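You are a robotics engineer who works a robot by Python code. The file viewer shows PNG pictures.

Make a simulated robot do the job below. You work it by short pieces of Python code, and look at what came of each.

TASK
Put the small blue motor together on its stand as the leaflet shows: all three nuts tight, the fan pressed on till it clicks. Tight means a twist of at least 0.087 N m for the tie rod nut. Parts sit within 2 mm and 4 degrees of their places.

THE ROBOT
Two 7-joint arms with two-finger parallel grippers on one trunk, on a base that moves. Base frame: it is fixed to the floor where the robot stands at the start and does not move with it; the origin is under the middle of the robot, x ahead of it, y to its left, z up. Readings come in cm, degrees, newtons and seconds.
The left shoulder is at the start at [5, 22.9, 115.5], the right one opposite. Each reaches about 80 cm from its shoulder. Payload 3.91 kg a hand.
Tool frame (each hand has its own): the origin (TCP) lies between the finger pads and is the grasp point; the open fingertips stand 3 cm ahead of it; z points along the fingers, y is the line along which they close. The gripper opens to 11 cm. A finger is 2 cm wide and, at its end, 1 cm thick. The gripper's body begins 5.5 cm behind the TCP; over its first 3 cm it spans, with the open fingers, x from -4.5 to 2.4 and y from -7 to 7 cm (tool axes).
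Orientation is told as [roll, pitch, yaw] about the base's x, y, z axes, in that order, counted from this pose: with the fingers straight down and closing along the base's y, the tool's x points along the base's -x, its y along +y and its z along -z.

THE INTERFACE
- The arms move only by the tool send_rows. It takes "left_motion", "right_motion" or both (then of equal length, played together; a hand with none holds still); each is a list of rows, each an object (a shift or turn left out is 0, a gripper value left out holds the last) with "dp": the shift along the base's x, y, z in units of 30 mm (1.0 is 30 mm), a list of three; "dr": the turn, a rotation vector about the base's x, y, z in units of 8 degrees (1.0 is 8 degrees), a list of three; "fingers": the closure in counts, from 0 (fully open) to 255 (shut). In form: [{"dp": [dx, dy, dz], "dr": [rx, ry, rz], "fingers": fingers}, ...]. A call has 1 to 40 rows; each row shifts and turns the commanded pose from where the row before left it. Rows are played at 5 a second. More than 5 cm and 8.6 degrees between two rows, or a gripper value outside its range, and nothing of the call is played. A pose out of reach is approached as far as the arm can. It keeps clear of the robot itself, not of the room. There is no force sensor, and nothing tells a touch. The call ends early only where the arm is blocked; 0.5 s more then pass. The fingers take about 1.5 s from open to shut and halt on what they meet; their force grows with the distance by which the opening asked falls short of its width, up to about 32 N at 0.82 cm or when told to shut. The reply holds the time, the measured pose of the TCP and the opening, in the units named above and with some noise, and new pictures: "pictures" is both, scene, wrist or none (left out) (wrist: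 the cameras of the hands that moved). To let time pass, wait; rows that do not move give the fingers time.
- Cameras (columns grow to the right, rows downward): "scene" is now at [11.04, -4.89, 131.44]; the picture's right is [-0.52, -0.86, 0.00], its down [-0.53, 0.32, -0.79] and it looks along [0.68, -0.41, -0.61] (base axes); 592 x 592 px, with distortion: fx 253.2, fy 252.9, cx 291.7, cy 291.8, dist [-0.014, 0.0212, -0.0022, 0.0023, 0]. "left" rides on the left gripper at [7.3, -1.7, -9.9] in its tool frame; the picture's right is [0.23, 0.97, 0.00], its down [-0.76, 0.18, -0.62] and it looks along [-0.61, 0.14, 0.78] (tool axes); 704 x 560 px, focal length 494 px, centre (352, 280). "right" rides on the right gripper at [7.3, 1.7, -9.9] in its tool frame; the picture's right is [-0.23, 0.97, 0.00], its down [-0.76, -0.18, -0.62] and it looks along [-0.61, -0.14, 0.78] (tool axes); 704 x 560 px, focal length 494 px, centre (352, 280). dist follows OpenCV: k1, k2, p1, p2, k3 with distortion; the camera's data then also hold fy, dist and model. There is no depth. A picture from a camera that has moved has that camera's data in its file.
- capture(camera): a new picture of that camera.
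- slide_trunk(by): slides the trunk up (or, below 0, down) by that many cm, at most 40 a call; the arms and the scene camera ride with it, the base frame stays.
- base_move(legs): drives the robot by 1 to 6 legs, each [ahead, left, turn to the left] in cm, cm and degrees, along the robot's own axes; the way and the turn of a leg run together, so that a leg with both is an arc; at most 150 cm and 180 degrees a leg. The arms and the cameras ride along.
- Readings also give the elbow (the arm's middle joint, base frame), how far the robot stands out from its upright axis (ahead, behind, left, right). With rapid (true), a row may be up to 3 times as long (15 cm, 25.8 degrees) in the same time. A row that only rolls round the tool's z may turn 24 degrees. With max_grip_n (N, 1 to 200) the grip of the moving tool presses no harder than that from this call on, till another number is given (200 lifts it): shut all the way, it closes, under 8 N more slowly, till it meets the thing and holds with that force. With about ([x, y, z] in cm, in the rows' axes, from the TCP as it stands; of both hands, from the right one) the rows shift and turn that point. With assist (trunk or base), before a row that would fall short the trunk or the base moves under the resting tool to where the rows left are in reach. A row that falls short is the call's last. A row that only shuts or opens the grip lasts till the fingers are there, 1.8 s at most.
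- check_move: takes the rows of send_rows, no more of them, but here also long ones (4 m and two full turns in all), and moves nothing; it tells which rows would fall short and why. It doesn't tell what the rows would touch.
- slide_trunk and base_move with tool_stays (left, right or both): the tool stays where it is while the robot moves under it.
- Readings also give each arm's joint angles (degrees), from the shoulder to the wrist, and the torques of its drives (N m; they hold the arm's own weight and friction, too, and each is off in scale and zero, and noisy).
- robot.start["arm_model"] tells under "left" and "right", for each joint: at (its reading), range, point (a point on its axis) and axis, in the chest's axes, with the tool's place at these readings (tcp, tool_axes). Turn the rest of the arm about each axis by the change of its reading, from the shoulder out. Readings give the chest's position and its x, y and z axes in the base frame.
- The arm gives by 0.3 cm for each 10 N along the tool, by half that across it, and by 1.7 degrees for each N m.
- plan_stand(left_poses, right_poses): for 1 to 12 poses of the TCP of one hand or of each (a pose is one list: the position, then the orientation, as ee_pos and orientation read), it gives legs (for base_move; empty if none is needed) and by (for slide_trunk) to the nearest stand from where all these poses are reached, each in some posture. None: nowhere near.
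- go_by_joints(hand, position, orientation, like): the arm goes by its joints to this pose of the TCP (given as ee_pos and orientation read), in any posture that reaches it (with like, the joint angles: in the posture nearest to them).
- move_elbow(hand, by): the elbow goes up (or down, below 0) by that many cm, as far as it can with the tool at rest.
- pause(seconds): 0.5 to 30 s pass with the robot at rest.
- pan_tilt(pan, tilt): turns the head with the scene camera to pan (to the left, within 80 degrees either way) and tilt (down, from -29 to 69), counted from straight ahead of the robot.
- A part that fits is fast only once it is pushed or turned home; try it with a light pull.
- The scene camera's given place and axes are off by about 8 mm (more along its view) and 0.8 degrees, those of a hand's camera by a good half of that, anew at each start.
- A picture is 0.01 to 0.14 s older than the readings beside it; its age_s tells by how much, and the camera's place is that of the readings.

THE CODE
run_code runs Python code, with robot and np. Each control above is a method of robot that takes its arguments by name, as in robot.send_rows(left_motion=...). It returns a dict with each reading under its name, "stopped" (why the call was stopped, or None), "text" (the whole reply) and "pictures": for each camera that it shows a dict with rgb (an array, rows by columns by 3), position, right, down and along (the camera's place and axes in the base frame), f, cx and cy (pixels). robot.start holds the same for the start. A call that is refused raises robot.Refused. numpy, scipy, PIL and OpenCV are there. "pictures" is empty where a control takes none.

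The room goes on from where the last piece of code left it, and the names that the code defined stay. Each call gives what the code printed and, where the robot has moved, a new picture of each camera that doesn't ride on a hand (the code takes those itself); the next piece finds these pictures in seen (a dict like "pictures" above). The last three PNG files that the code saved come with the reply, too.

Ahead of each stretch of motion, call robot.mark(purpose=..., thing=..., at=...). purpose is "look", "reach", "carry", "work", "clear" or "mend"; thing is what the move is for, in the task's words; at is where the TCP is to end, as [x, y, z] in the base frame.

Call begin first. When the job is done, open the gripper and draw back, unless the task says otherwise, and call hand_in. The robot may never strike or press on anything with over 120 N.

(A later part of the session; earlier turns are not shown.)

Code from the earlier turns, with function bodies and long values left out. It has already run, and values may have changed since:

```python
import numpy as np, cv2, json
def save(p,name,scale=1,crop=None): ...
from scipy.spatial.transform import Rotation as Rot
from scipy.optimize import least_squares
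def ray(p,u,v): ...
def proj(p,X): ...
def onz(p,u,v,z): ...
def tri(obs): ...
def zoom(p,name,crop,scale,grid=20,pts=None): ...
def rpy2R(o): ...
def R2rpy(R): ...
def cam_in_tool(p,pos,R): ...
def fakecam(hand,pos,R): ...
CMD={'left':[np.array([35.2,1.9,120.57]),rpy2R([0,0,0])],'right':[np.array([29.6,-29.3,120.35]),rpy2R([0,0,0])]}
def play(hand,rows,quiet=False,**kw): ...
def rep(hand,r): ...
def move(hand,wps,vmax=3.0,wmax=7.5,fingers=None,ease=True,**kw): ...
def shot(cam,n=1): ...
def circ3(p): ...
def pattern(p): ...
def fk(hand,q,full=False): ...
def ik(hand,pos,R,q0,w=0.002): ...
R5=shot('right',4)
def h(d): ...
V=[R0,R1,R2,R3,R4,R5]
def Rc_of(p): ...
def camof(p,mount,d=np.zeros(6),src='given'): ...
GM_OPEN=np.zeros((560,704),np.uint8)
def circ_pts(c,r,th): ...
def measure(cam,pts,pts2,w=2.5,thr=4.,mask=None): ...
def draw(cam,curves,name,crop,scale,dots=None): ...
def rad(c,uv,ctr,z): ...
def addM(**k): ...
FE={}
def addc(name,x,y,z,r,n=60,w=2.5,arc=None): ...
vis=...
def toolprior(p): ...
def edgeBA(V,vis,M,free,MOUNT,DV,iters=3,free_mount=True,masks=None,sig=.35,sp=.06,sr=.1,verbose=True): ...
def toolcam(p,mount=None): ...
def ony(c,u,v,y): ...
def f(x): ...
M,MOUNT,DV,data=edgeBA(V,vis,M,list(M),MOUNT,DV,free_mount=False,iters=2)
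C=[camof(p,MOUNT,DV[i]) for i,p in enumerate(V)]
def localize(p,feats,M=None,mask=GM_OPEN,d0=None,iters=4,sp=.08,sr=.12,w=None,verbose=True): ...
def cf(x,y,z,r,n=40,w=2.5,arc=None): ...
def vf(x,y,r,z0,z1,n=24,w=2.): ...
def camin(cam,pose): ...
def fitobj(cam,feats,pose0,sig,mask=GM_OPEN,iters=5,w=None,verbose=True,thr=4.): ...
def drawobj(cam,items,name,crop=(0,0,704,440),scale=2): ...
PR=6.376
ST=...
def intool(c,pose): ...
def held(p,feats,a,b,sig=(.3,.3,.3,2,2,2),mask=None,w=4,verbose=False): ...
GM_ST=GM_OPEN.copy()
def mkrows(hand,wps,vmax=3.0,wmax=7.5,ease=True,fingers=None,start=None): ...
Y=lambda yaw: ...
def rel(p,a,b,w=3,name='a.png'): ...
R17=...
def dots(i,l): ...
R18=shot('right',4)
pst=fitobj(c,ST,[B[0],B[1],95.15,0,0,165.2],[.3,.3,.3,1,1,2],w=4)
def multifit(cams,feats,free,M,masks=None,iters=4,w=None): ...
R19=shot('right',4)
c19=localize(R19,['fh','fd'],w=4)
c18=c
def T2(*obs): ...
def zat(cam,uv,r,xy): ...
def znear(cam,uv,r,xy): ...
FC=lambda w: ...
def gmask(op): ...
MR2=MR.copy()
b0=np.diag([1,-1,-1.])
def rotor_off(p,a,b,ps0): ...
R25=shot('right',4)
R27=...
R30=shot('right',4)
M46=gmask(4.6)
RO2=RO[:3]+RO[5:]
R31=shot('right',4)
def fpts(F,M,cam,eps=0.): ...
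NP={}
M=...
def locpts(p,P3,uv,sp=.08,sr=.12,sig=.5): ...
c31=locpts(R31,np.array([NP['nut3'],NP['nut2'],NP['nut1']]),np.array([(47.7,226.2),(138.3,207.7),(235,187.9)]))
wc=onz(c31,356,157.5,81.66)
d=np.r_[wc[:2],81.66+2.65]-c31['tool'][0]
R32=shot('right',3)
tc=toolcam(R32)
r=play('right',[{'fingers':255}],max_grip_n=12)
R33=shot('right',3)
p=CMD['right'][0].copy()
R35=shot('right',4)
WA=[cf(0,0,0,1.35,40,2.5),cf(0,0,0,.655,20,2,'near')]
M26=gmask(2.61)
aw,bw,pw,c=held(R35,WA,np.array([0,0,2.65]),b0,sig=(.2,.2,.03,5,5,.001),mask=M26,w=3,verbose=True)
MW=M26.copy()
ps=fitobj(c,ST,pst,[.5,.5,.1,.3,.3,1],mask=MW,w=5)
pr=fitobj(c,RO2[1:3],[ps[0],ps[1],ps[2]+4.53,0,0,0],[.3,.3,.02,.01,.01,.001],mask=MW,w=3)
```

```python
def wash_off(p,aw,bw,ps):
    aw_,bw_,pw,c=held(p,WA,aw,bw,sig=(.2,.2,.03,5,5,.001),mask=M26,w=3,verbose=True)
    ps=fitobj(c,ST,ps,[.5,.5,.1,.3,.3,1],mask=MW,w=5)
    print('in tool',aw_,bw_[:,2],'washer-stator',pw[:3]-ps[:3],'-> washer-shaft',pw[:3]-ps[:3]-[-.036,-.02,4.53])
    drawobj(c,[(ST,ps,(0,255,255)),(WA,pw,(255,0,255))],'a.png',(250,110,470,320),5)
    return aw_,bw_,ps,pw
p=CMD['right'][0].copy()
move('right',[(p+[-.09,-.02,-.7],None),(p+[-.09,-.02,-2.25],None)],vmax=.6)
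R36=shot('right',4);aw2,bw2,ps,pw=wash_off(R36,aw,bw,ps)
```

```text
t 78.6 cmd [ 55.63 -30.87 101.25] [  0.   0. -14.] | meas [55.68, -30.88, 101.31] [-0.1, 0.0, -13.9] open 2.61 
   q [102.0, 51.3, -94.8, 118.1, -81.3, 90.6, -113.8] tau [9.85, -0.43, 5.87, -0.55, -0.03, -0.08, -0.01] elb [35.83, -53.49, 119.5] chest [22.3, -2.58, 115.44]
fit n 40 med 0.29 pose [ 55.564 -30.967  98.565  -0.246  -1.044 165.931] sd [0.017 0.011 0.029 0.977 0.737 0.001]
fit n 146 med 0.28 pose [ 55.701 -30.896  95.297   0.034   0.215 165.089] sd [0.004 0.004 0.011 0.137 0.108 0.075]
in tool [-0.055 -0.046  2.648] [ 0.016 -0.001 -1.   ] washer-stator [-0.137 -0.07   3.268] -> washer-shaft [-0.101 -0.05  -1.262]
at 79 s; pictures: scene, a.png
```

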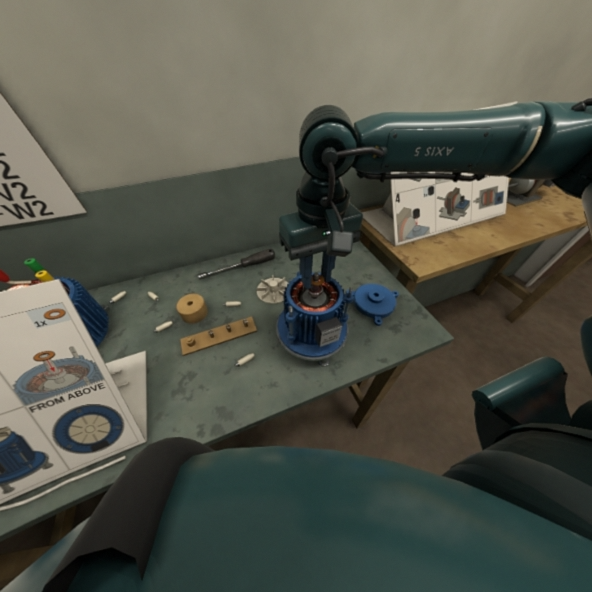

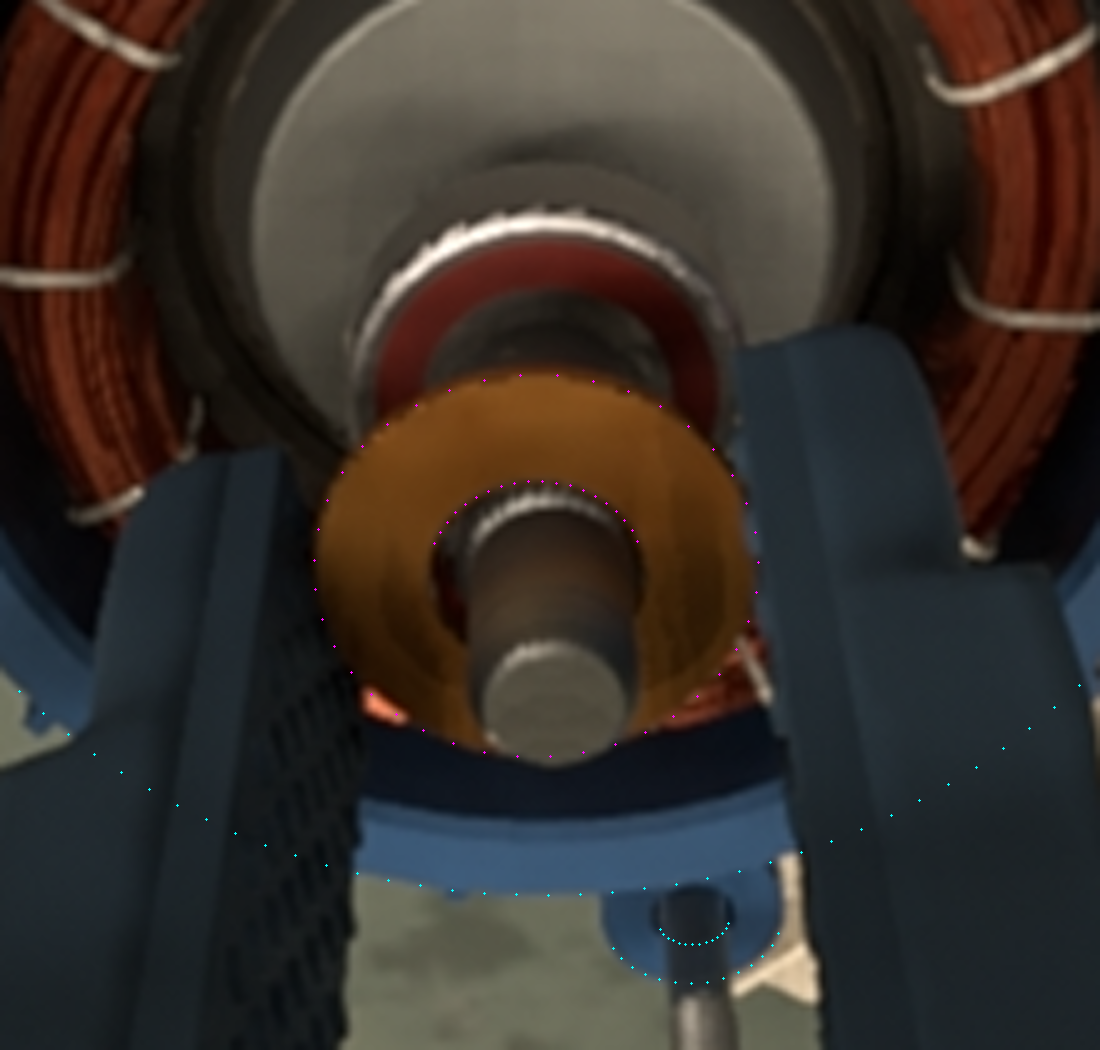

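```python
p=CMD['right'][0].copy()
move('right',[(p+[.06,.05,-.12],None),(p+[.06,.05,-1.8],None)],vmax=.4)
R37=shot('right',4);aw2,bw2,ps,pw=wash_off(R37,aw,bw,ps)
```

```text
t 80.4 cmd [ 55.69 -30.82  99.45] [  0.   0. -14.] | meas [55.74, -30.84, 99.62] [-0.1, -0.1, -13.9] open 2.61 
   q [100.7, 51.1, -96.8, 118.2, -83.5, 88.3, -113.7] tau [8.57, -0.95, 4.77, -0.16, 0.12, -0.29, 0.0] elb [35.6, -53.12, 119.57] chest [22.2, -2.63, 115.66]
fit n 38 med 0.16 pose [ 55.683 -30.875  96.828   0.857  -0.765 165.92 ] sd [0.018 0.014 0.029 1.975 0.814 0.001]
fit n 141 med 0.281 pose [ 55.685 -30.857  95.183  -0.018   0.265 165.115] sd [0.004 0.004 0.009 0.123 0.094 0.07 ]
in tool [-0.051 -0.039  2.646] [ 0.007 -0.018 -1.   ] washer-stator [-0.002 -0.018  1.645] -> washer-shaft [ 0.034  0.002 -2.885]
at 80 s; pictures: scene, a.png
```

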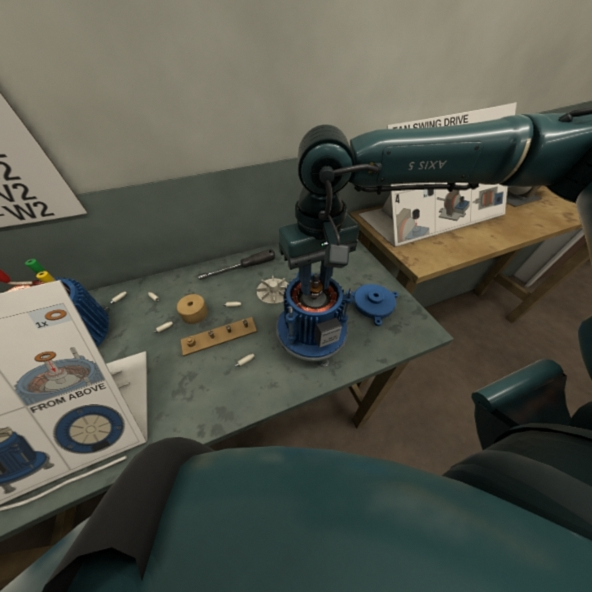

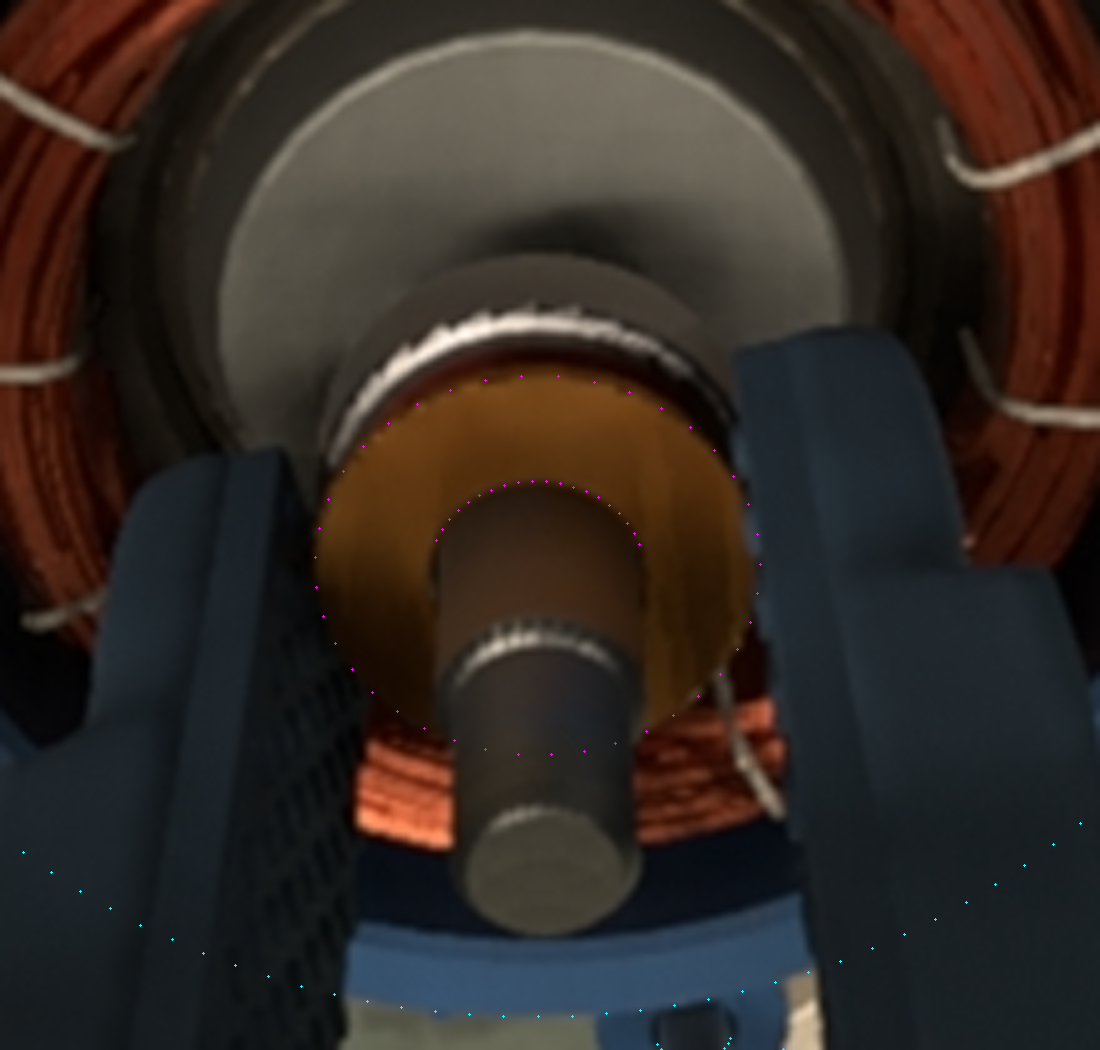

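```python
robot.mark(purpose="clear", thing="washer", at=[55.7,-30.9,105])
play('right',[{'dp':[0,0,.12/3],'fingers':FC(4.0)},{},{},{}],quiet=True,max_grip_n=200)
move('right',[([55.7,-30.85,104.3],None)],vmax=2.5,fingers=FC(6))
R38=shot('right',4);c=camof(R38,MOUNT,toolprior(R38));M60=gmask(6)
ps=fitobj(c,ST,pst,[.5,.5,.1,.3,.3,1],mask=M60,w=5)
pw=fitobj(c,WA[:1],[ps[0]-.03,ps[1]-.02,ps[2]+4.53-3.48+.15,0,0,0],[.03,.03,.3,2,2,.001],mask=M60,w=3);print('washer over rim',pw[2]-ps[2])
drawobj(c,[(ST,ps,(0,255,255)),(WA,pw,(255,0,255))],'a.png',(230,60,490,300),4.5)
zoom(R5,'b.png',(290,250,460,385),7.5,10);zoom(R27,'c.png',(0,55,200,265),5.5,10)
```

```text
t 82.3 cmd [ 55.7  -30.85 104.3 ] [  0.   0. -14.] | meas [55.64, -30.95, 104.21] [-0.1, -0.2, -13.9] open 6.04 
   q [105.0, 50.9, -92.8, 116.9, -77.7, 93.7, -114.3] tau [10.13, -1.62, 5.98, -0.9, 0.05, -0.02, 0.06] elb [35.55, -53.08, 121.02] chest [22.22, -2.63, 115.65]
fit n 147 med 0.235 pose [ 55.739 -30.855  95.271   0.121   0.489 165.086] sd [0.005 0.005 0.013 0.159 0.121 0.08 ]
fit n 35 med 0.216 pose [ 55.707 -30.859  96.31    0.549   0.147   0.   ] sd [0.023 0.012 0.059 1.16  1.041 0.001]
washer over rim 1.0389211774757854
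at 82 s; pictures: scene, a.png, b.png, c.png
```

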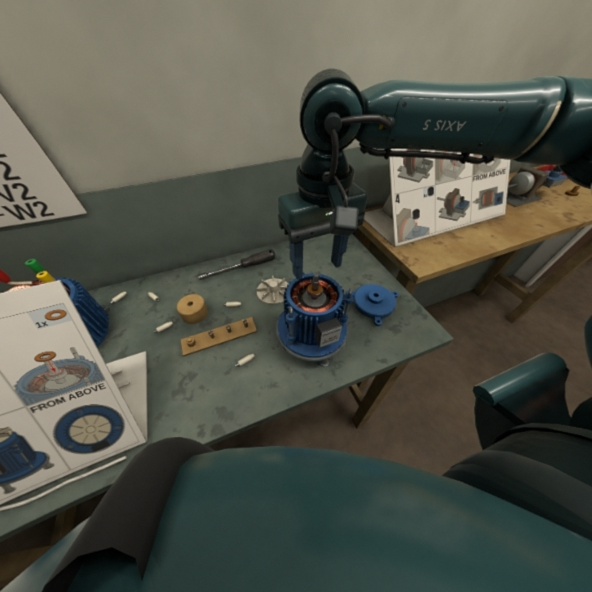

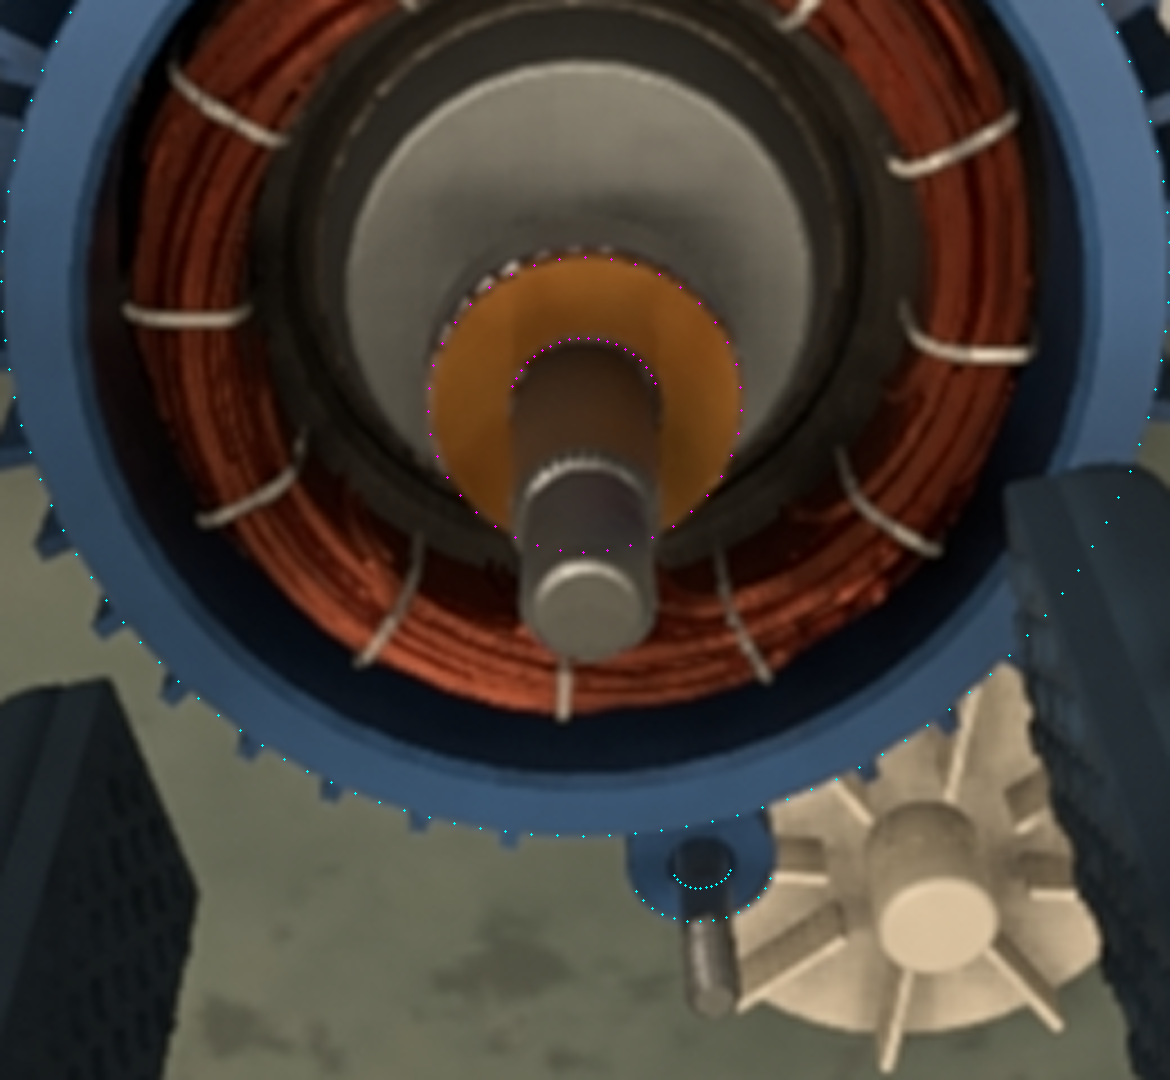

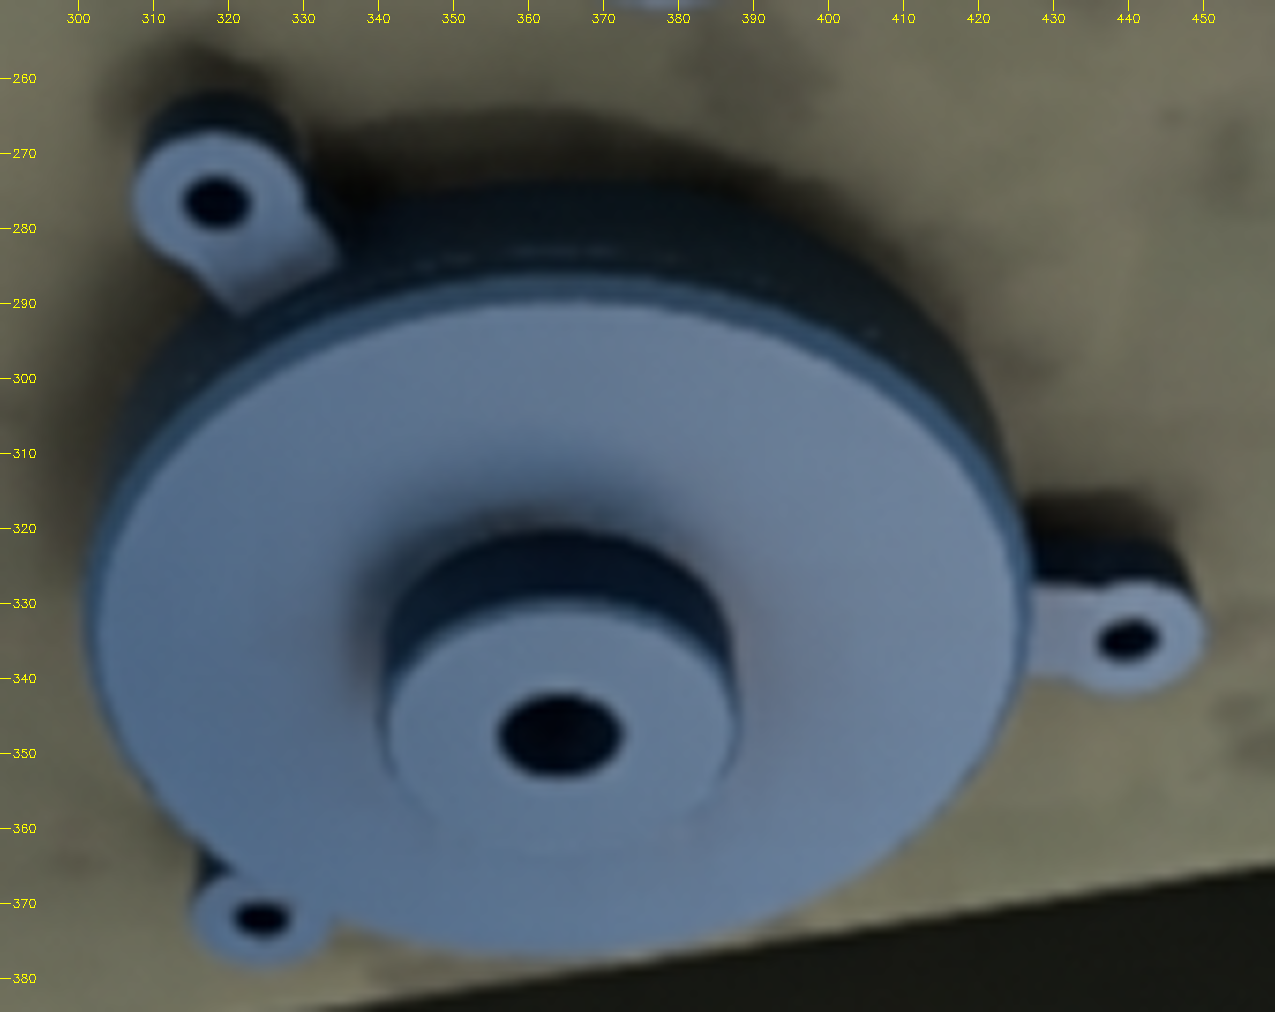

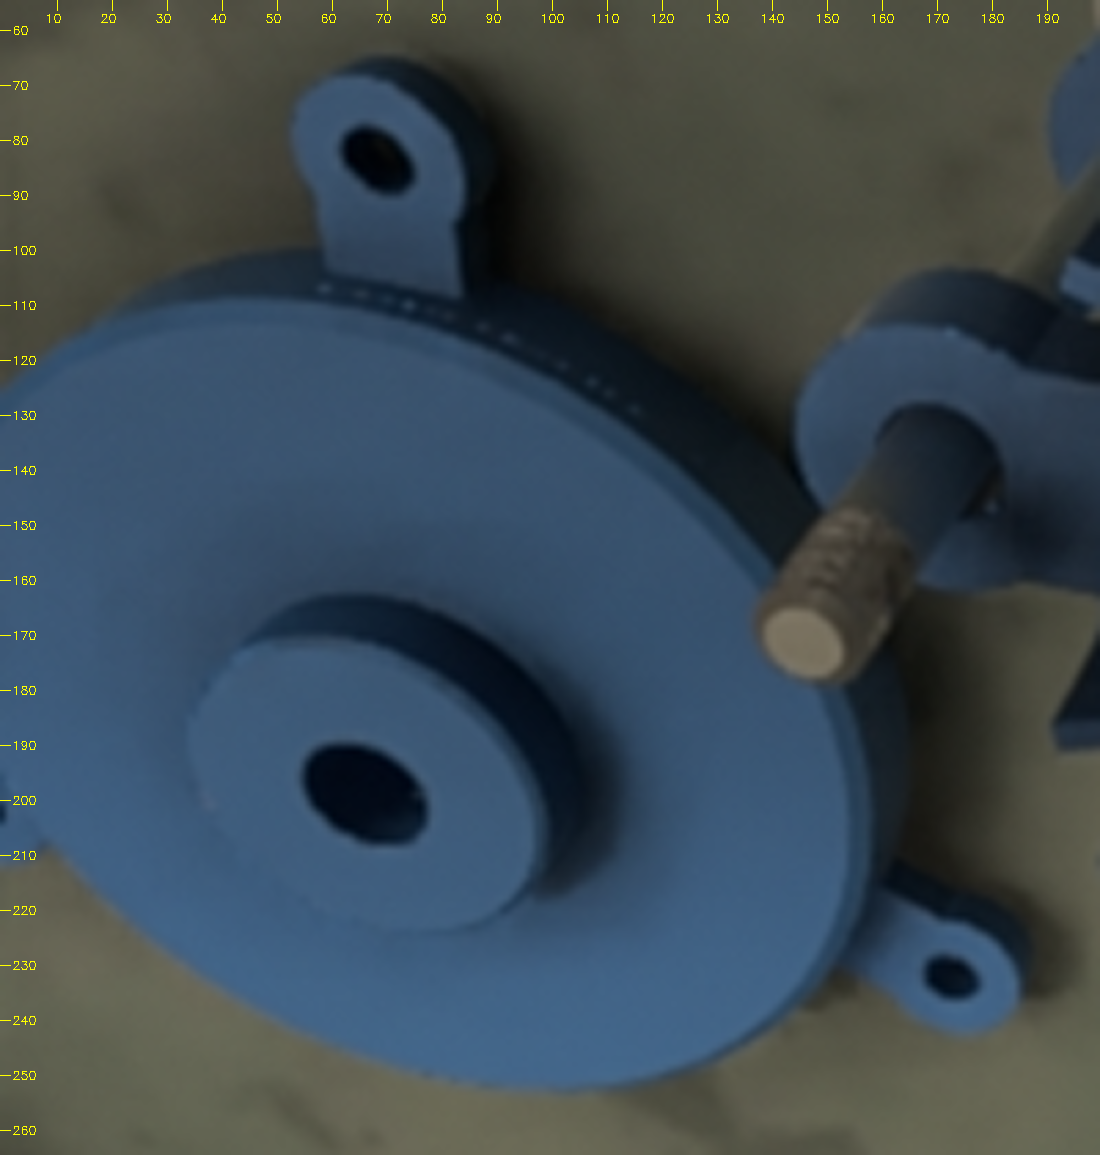

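```python
addM(hd_z=81.9,hd_r=4.85,hc_z=81.7,hc_r=5.03,hbb_z=81.9,hbb_r=1.9)
addc('hd','hx','hy','hd_z','hd_r',70,2);addc('hc','hx','hy','hc_z','hc_r',40,1.5,'near');addc('hbb','hx','hy','hbb_z','hbb_r',20,2,'near')
hxy=np.array([M['hx'],M['hy']])
ob=[(C[5],*q) for q in [(365,289.8),(303,333),(425,333),(365,377.3),(330,298),(400,297)]]
s=least_squares(lambda x:[np.linalg.norm(onz(cc,u,v,x[1])[:2]-hxy)-x[0] for cc,u,v in ob],[4.9,82]);print(s.x,s.fun)
M['hd_r'],M['hd_z']=s.x;M['hc_r']=s.x[0]+.18;M['hc_z']=s.x[1]-.18;M['hbb_z']=s.x[1]
M=multifit([C[5],C[4],C[3],c18],['hd'],['hd_z','hd_r'],M)
M=multifit([C[5],C[4],C[3],c18],['hc'],['hc_z','hc_r'],M)
M=multifit([C[5],C[4],C[3],c18],['hbb'],['hbb_z','hbb_r'],M)
print('wall bottom',znear(C[5],(367,273.5),M['hc_r'],hxy),'lug bottom',znear(C[5],(318.5,262),.81,np.array([M['hl2x'],M['hl2y']])))
draw(C[5],[fpts(FE[n],M,C[5]) for n in ['hd','hc','hbb']],'a.png',(290,250,460,385),7)
```

```text
[ 4.902 81.972] [ 0.007 -0.037 -0.018  0.021 -0.039  0.065]
{'hd_z': 81.978, 'hd_r': 4.897} med 0.137 n 247
{'hc_z': 81.734, 'hc_r': 5.078} med 0.121 n 146
{'hbb_z': 81.983, 'hbb_r': 1.858} med 0.11 n 78
wall bottom 80.24360345521593 lug bottom 80.23680380449768
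at 82 s; pictures: a.png
```

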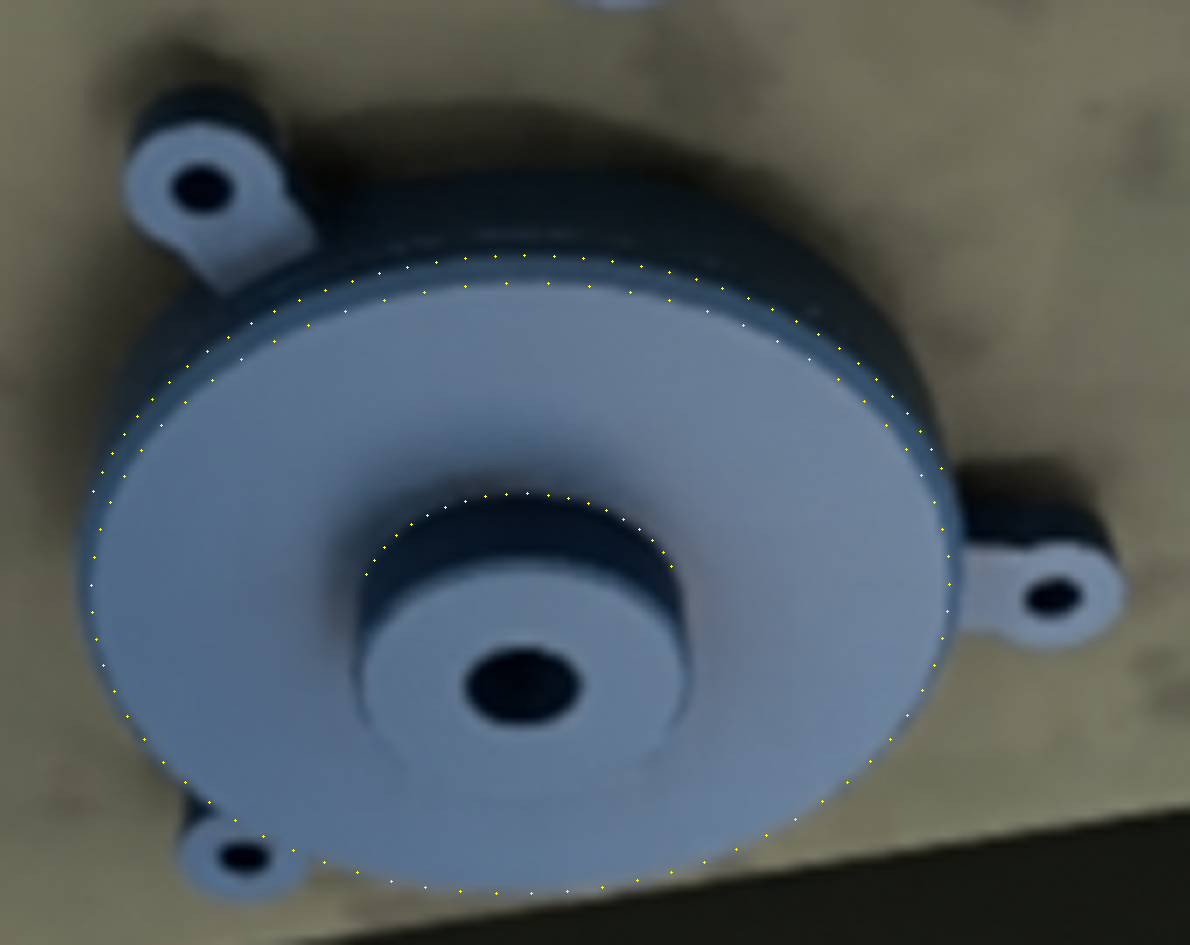

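```python
hz=M['hb_z']
HL={k:PR*np.array([np.cos(np.radians(a_)),np.sin(np.radians(a_))]) for k,a_ in dict(A=-65,B=65,C=180).items()}
SH=[cf(0,0,0,M['hb_ri'],24,2),cf(0,0,M['hd_z']-hz,M['hd_r'],90,2),cf(0,0,M['hbb_z']-hz,M['hbb_r'],20,2,'near'),cf(0,0,M['hc_z']-hz,M['hc_r'],40,1.5,'near')]
for k in 'ABC': SH+=[cf(*HL[k],M['hl_z']-hz,.33,14,1.8,'far'),cf(*HL[k],M['hl_z']-hz,.808,14,1.8,'far')]
robot.mark(purpose="reach", thing="end shield", at=[53.89,-49.91,85.35])
wps=[([55,-38,104],Y(-40)),([54,-48.5,96],Y(-80)),([53.95,-49.9,89.5],Y(-97.3))]
rows=mkrows('right',wps,vmax=3.5,wmax=8.4);print(len(rows),robot.check_move(right_motion=rows)['text'])
play('right',rows)
R39=shot('right',4);c=camof(R39,MOUNT,toolprior(R39))
ph=fitobj(c,SH,[M['hx'],M['hy'],hz,0,0,320.2],[.5,.5,.2,.1,.1,2],mask=M60,w=5)
ah,bh=intool(c,ph);print(ah,np.degrees(Rot.from_matrix(bh@np.diag([1,-1,-1.])).as_rotvec()))
drawobj(c,[(SH,ph)],'a.png')
```

```text
11 every row is in reach
t 84.9 cmd [ 53.95 -49.9   89.5 ] [  0.    0.  -97.3] | meas [54.03, -50.04, 89.5] [-0.2, 0.1, -97.4] open 6.04 
   q [92.4, 71.4, -105.8, 103.0, -92.2, 76.9, -65.3] tau [9.26, -0.46, 6.58, 0.53, -0.05, -0.03, -0.01] elb [25.59, -57.01, 115.4] chest [22.23, -2.64, 115.43]
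fit n 239 med 0.404 pose [ 53.799 -50.04   83.128   0.122   0.008 320.135] sd [0.005 0.004 0.011 0.067 0.086 0.051]
[-0.082 -0.07   6.285] [  0.07    0.177 122.489]
at 85 s; pictures: scene, a.png
```

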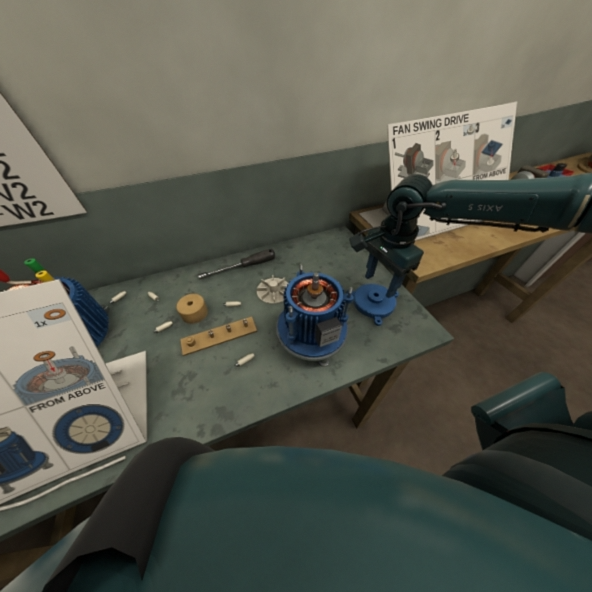

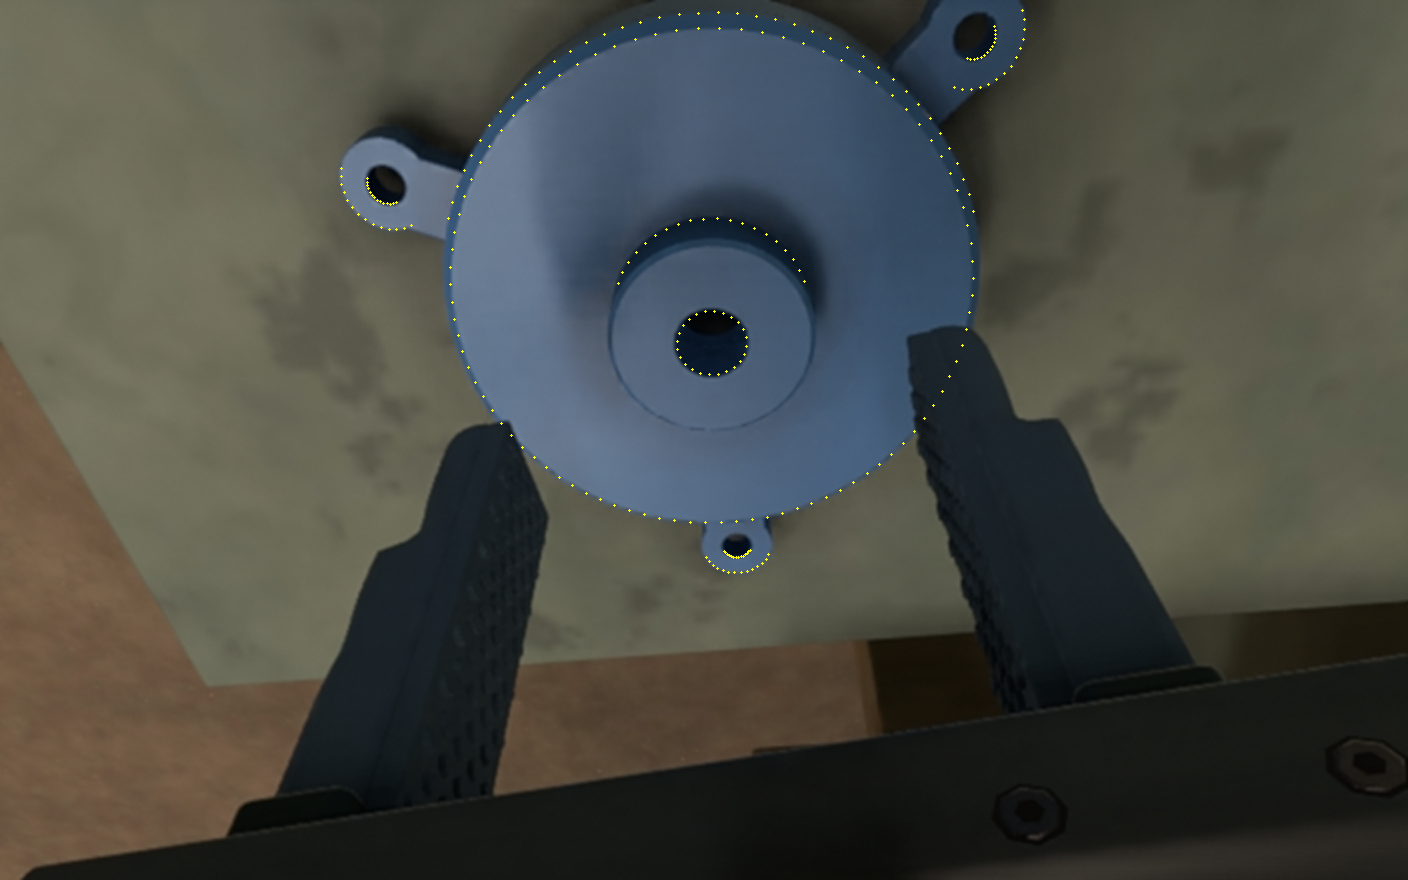

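```python
d=c['tool'][1]@(ah-[0,0,2.22]);print(d)
p=CMD['right'][0].copy()
move('right',[(p+[d[0],d[1],d[2]/2],None),(p+d,None)],vmax=1.5,fingers=FC(5))
r=play('right',[{'fingers':255}])
R40=shot('right',3);M37=gmask(3.7)
ah,bh,ph,c=held(R40,SH,np.array([0,0,2.22]),bh,sig=(.3,.3,.3,1,1,1),mask=M37,w=5,verbose=True);print(ah,bh[:,2])
drawobj(c,[(SH,ph)],'a.png')
```

```text
[-0.088 -0.071 -4.064]
t 86.2 cmd [ 53.862 -49.971  85.436] [  0.    0.  -97.3] | meas [53.95, -49.99, 85.27] [-0.3, 0.1, -97.4] open 5.0 
   q [87.4, 69.7, -107.2, 100.8, -94.6, 71.2, -65.1] tau [9.24, 0.67, 6.27, 0.59, -0.04, -0.1, -0.05] elb [26.37, -56.8, 114.52] chest [22.23, -2.63, 115.43]
t 86.9 cmd [ 53.862 -49.971  85.436] [  0.    0.  -97.3] | meas [53.93, -49.99, 85.27] [-0.4, 0.1, -97.3] open 3.77 
   q [87.4, 69.8, -107.2, 100.8, -94.6, 71.2, -65.1] tau [9.21, 0.59, 6.22, 0.48, -0.09, -0.14, 0.05] elb [26.27, -56.62, 114.44] chest [22.23, -2.63, 115.43]
fit n 202 med 0.294 pose [ 53.766 -50.057  83.104   0.243   0.06  -39.873] sd [0.006 0.004 0.008 0.061 0.123 0.06 ]
[-0.079 -0.015  2.252] [-0.005 -0.001 -1.   ]
at 87 s; pictures: scene, a.png
```

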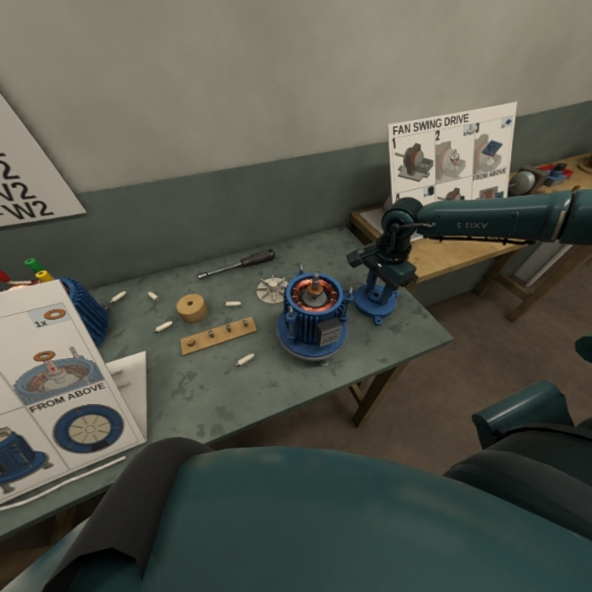

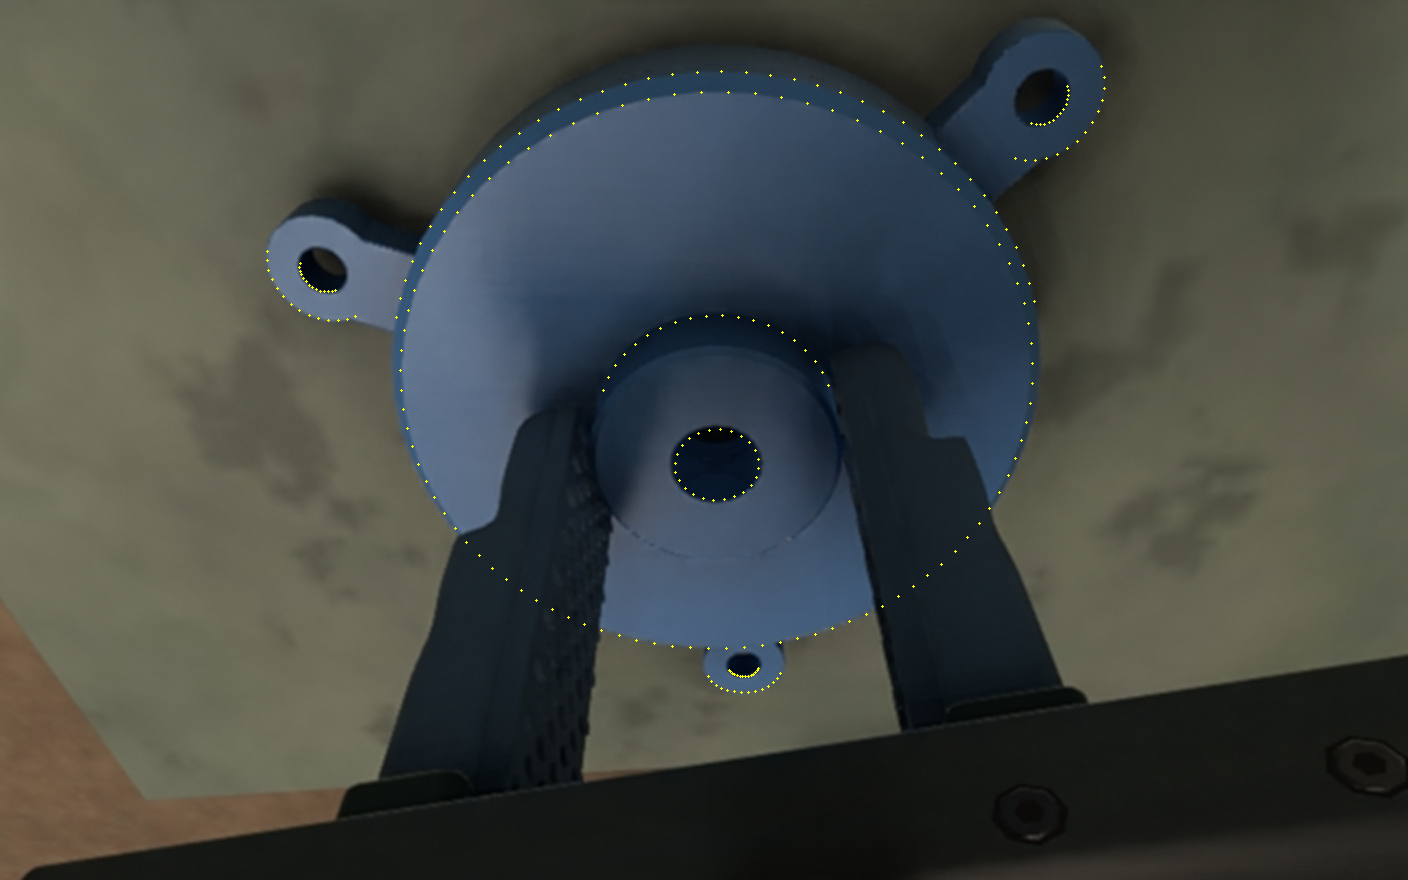

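```python
robot.mark(purpose="carry", thing="end shield", at=[55.65,-30.88,100.4])
p=CMD['right'][0].copy()
wps=[(p+[0,0,3],None),([54,-48.5,100],Y(-150)),([54.5,-44,106.6],Y(-195)),([55.6,-32.5,107],Y(-245)),([55.72,-30.85,106.3],Y(-252.3)),([55.72,-30.85,104.3],None)]
rows=mkrows('right',wps,vmax=2.8,wmax=8.2,ease=2);print(len(rows),robot.check_move(right_motion=rows)['text'])
play('right',rows)
R41=shot('right',4)
ah,bh,ph,c=held(R41,SH,ah,bh,sig=(.3,.3,.3,1,1,1),mask=M37,w=4,verbose=True);print(ah,bh[:,2])
cur=[fpts(FE[n],M,c) for n in ['rodtA','rodtB','rodtC','rodupA','rodupB','rodupC']]
draw(c,cur,'a.png',(0,0,704,440),2)
```

```text
23 every row is in reach
t 92.1 cmd [ 55.72 -30.85 104.3 ] [  0.    0.  107.7] | meas [55.73, -30.79, 104.24] [0.0, 0.1, 107.6] open 3.74 
   q [111.3, 50.1, -100.1, 116.6, -75.1, 89.8, 123.4] tau [10.96, -1.15, 6.79, -1.31, -0.06, -0.06, 0.04] elb [35.28, -52.78, 122.86] chest [22.29, -2.67, 115.23]
fit n 168 med 0.309 pose [ 55.76  -30.689 101.938  -0.363  -0.004 164.993] sd [0.007 0.005 0.009 0.078 0.137 0.066]
[-0.075 -0.022  2.246] [-0.006 -0.001 -1.   ]
at 92 s; pictures: scene, a.png
```

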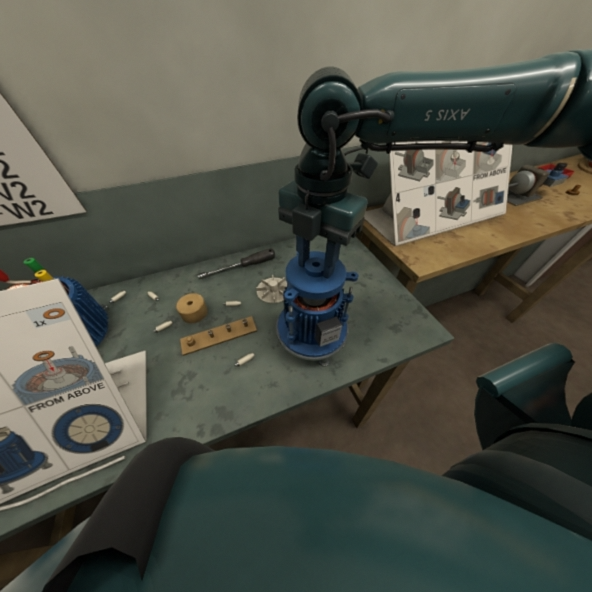

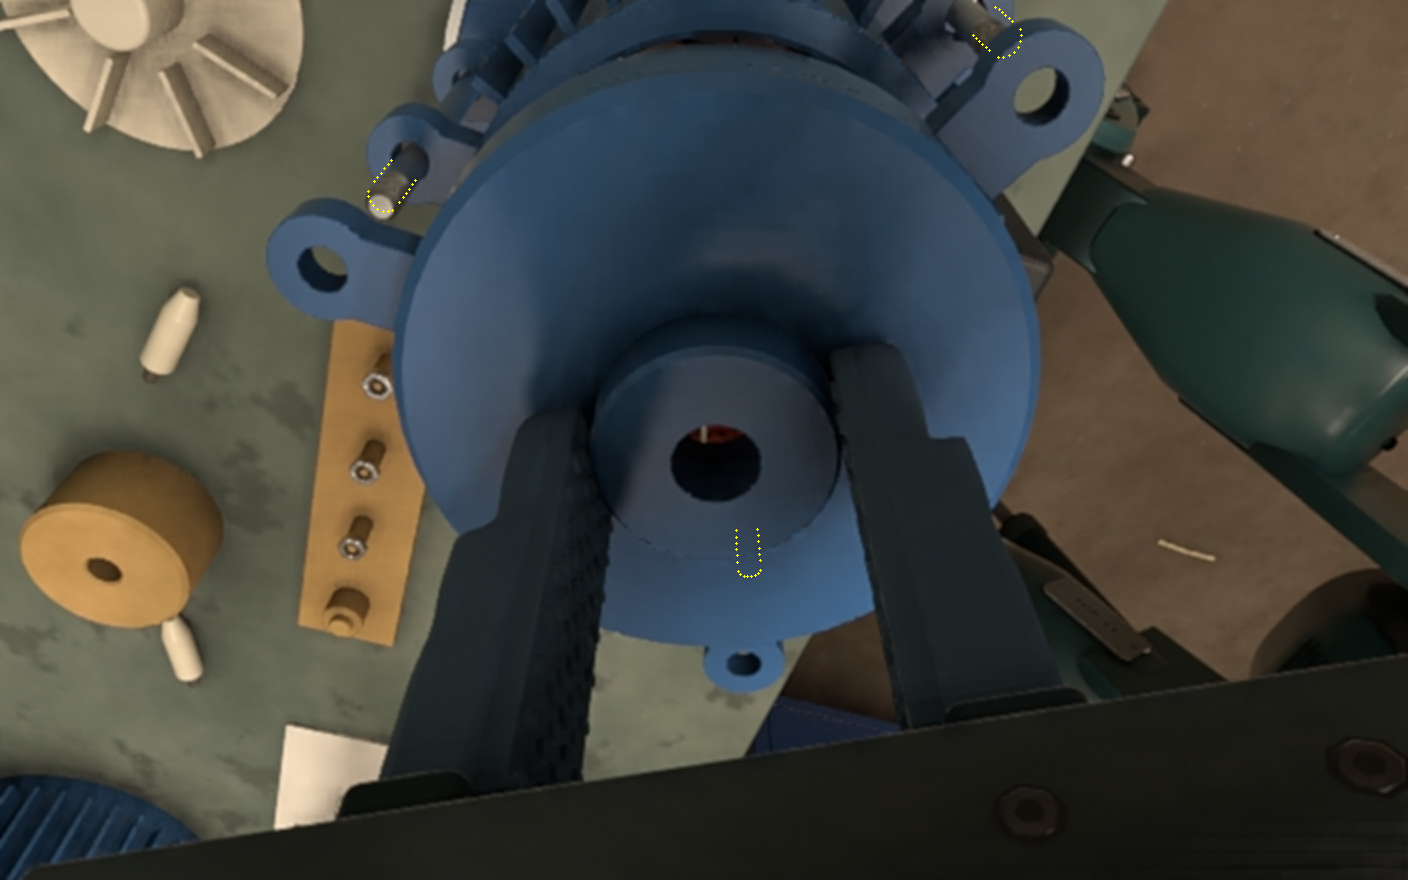

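```python
addM(s2x=55.65,s2y=-30.88,rim2_z=95.3,lug2_z=94.35,rf_z=96.8,rf_r=.185,n_z=82.09,n_af=.8,n_ri=.25)
addc('rim2','s2x','s2y','rim2_z','rim_ro',90)
for k,an in zip('ABC',(100.2,230.2,345.2)):
    M['l2'+k+'x'],M['l2'+k+'y']=np.array([55.65,-30.88])+PR*np.array([np.cos(np.radians(an)),np.sin(np.radians(an))])
    addc('l2o'+k,'l2'+k+'x','l2'+k+'y','lug2_z','lug_ro',16,1.8,(an-100,an+100))
    addc('rodf'+k,'rod'+k+'x','rod'+k+'y','rf_z','rf_r',14,1.5)
for k in '123':
    M['n'+k+'x'],M['n'+k+'y']=NP['nut'+k][:2];M['n'+k+'a']=0.
    FE['nh'+k]=dict(kind='h',k=('n'+k+'x','n'+k+'y','n_z','n_af','n'+k+'a'),n=3,w=1.6);addc('ni'+k,'n'+k+'x','n'+k+'y','n_z','n_ri',12,1.3)
# hex angles from the close view
for k,cs in (('3',[(32,223),(62.5,229)]),('2',[(123.3,204.3),(154,211)]),('1',[(220,184.5),(250,191)])):
    e=onz(c31,*cs[1],82.07)-onz(c31,*cs[0],82.07);M['n'+k+'a']=(np.degrees(np.arctan2(e[1],e[0]))+30)%60;print(k,M['n'+k+'a'],np.linalg.norm(e))
addM(bh_r=.66);addc('blk_all','blk_x','blk_y','blk_z','blk_r',60,2.5);addc('blk_h','blk_x','blk_y','blk_z','bh_r',20,2)
MS41=M37.copy();cv2.fillPoly(MS41,[np.array([(355,20),(430,32),(466,60),(500,20),(520,6),(554,20),(554,60),(503,100),(522,180),(490,280),(360,350),(230,290),(196,165),(150,162),(130,130),(150,97),(185,100),(207,115),(250,62),(300,30)],np.int32)],1)
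nuts=['nh1','nh2','nh3','ni1','ni2','ni3'];n23=['nh2','nh3','ni2','ni3'];st2=['rim2','l2oA','l2oB','l2oC'];shd=['hb_i','hl1','hl2','hl3','hd']
V2=V+[R18,R30,R38,R17,R25,R27,R19,R31,R41,R39,R35]
vis2={i:list(v) for i,v in vis.items()}
vis2[1]+=['nh3','hd'];vis2[2]+=n23+['hd','rodfA','rodfB'];vis2[3]+=['rodfA','rodfC','hd'];vis2[4]+=n23+['hd'];vis2[5]+=['hd']
vis2[6]=st2+['rodfA','rodfB','rodfC','rodupA','rodupB','rodupC','fh','fd']+shd+nuts
vis2[7]=vis2[6]+['blk_all'];vis2[8]=st2+['rodfA','rodfB','rodfC','rodupC','fh']+shd+nuts+['blk_all']
vis2[9]=['rim2','l2oA','l2oB','rodfA','rodfB','rodupA','rodupB','hb_i','hl1']+n23
vis2[10]=['rim2','l2oA','l2oB','rodfA','rodfB','rodupA','rodupB']+shd+nuts
vis2[11]=['rim2','l2oA','l2oB','rodfA','rodfB','rodupA','rodupB','hb_i','hl1','hl2']+n23
vis2[12]=['fh','fd','blk']+nuts
vis2[13]=['blk_all','fd']+nuts
vis2[14]=['rim2','l2oC','rodfC','rodupC','rodupB','fd','blk_all']+nuts
vis2[15]=shd
vis2[16]=st2+['rodfA','rodfB','rodfC','rodupA','rodupB','rodupC']+shd+n23
masks=[GM_OPEN]*7+[M46,M60,GM_ST,MR2,MR2,GM_OPEN,M46,MS41,M60,MW]
DV2=list(DV)
for i in range(6,len(V2)):
    try: cc=localize(V2[i],[f_ for f_ in vis2[i] if not f_.startswith('ni')],mask=masks[i],w=4.5,iters=5);DV2.append(cc['d'])
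    except Exception as ex: print(i,ex);DV2.append(toolprior(V2[i]))
DV2=np.array(DV2)
cc=camof(R41,MOUNT,DV2[14]);draw(cc,[fpts(FE[n],M,cc) for n in vis2[14]],'a.png',(0,0,560,340),2.5)
cc=camof(R31,MOUNT,DV2[13]);draw(cc,[fpts(FE[n],M,cc) for n in vis2[13]],'b.png',(0,145,440,400),3.2)
```

```text
3 18.382615286676725 1.1588985814184125
2 17.631995022040087 1.1662378233783515
1 18.58975503979471 1.1400942496257431
loc n 449 med 0.256 tool [ 55.594 -29.637 106.018] [  0.184  -0.135 -14.958] true-cmd [-0.106 -0.137  0.018]
loc n 431 med 0.278 tool [ 56.338 -29.556 106.005] [  0.169  -0.243 -14.025] true-cmd [-0.162  0.044  0.005]
loc n 382 med 0.274 tool [ 55.495 -30.96  104.314] [  0.046  -0.191 -14.095] true-cmd [-0.205 -0.11   0.014]
loc n 209 med 0.473 tool [ 55.642 -30.855  98.128] [  0.121  -0.17  -14.985] true-cmd [-0.079 -0.031  0.478]
loc n 301 med 0.273 tool [ 55.629 -31.054 105.043] [  0.267  -0.12  -14.   ] true-cmd [-0.061 -0.064 -0.057]
loc n 223 med 0.369 tool [ 55.639 -30.943  99.931] [  0.261  -0.153 -14.013] true-cmd [-0.051 -0.043 -0.019]
loc n 178 med 0.147 tool [ 64.307 -16.088 110.012] [ 0.163  0.009 13.971] true-cmd [-0.193 -0.088  0.012]
loc n 96 med 0.244 tool [70.361 -8.196 88.924] [ -0.111   0.033 -14.061] true-cmd [-0.139 -0.046 -0.076]
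loc n 186 med 0.251 tool [ 55.751 -30.914 104.202] [  0.096  -0.068 107.471] true-cmd [ 0.031 -0.064 -0.098]
loc n 121 med 0.413 tool [ 53.98  -49.831  89.503] [ -0.142   0.093 -97.339] true-cmd [0.03  0.069 0.003]
loc n 323 med 0.311 tool [ 55.659 -30.841 103.63 ] [  0.142  -0.141 -14.047] true-cmd [-0.061  0.009  0.13 ]
at 92 s; pictures: a.png, b.png
```

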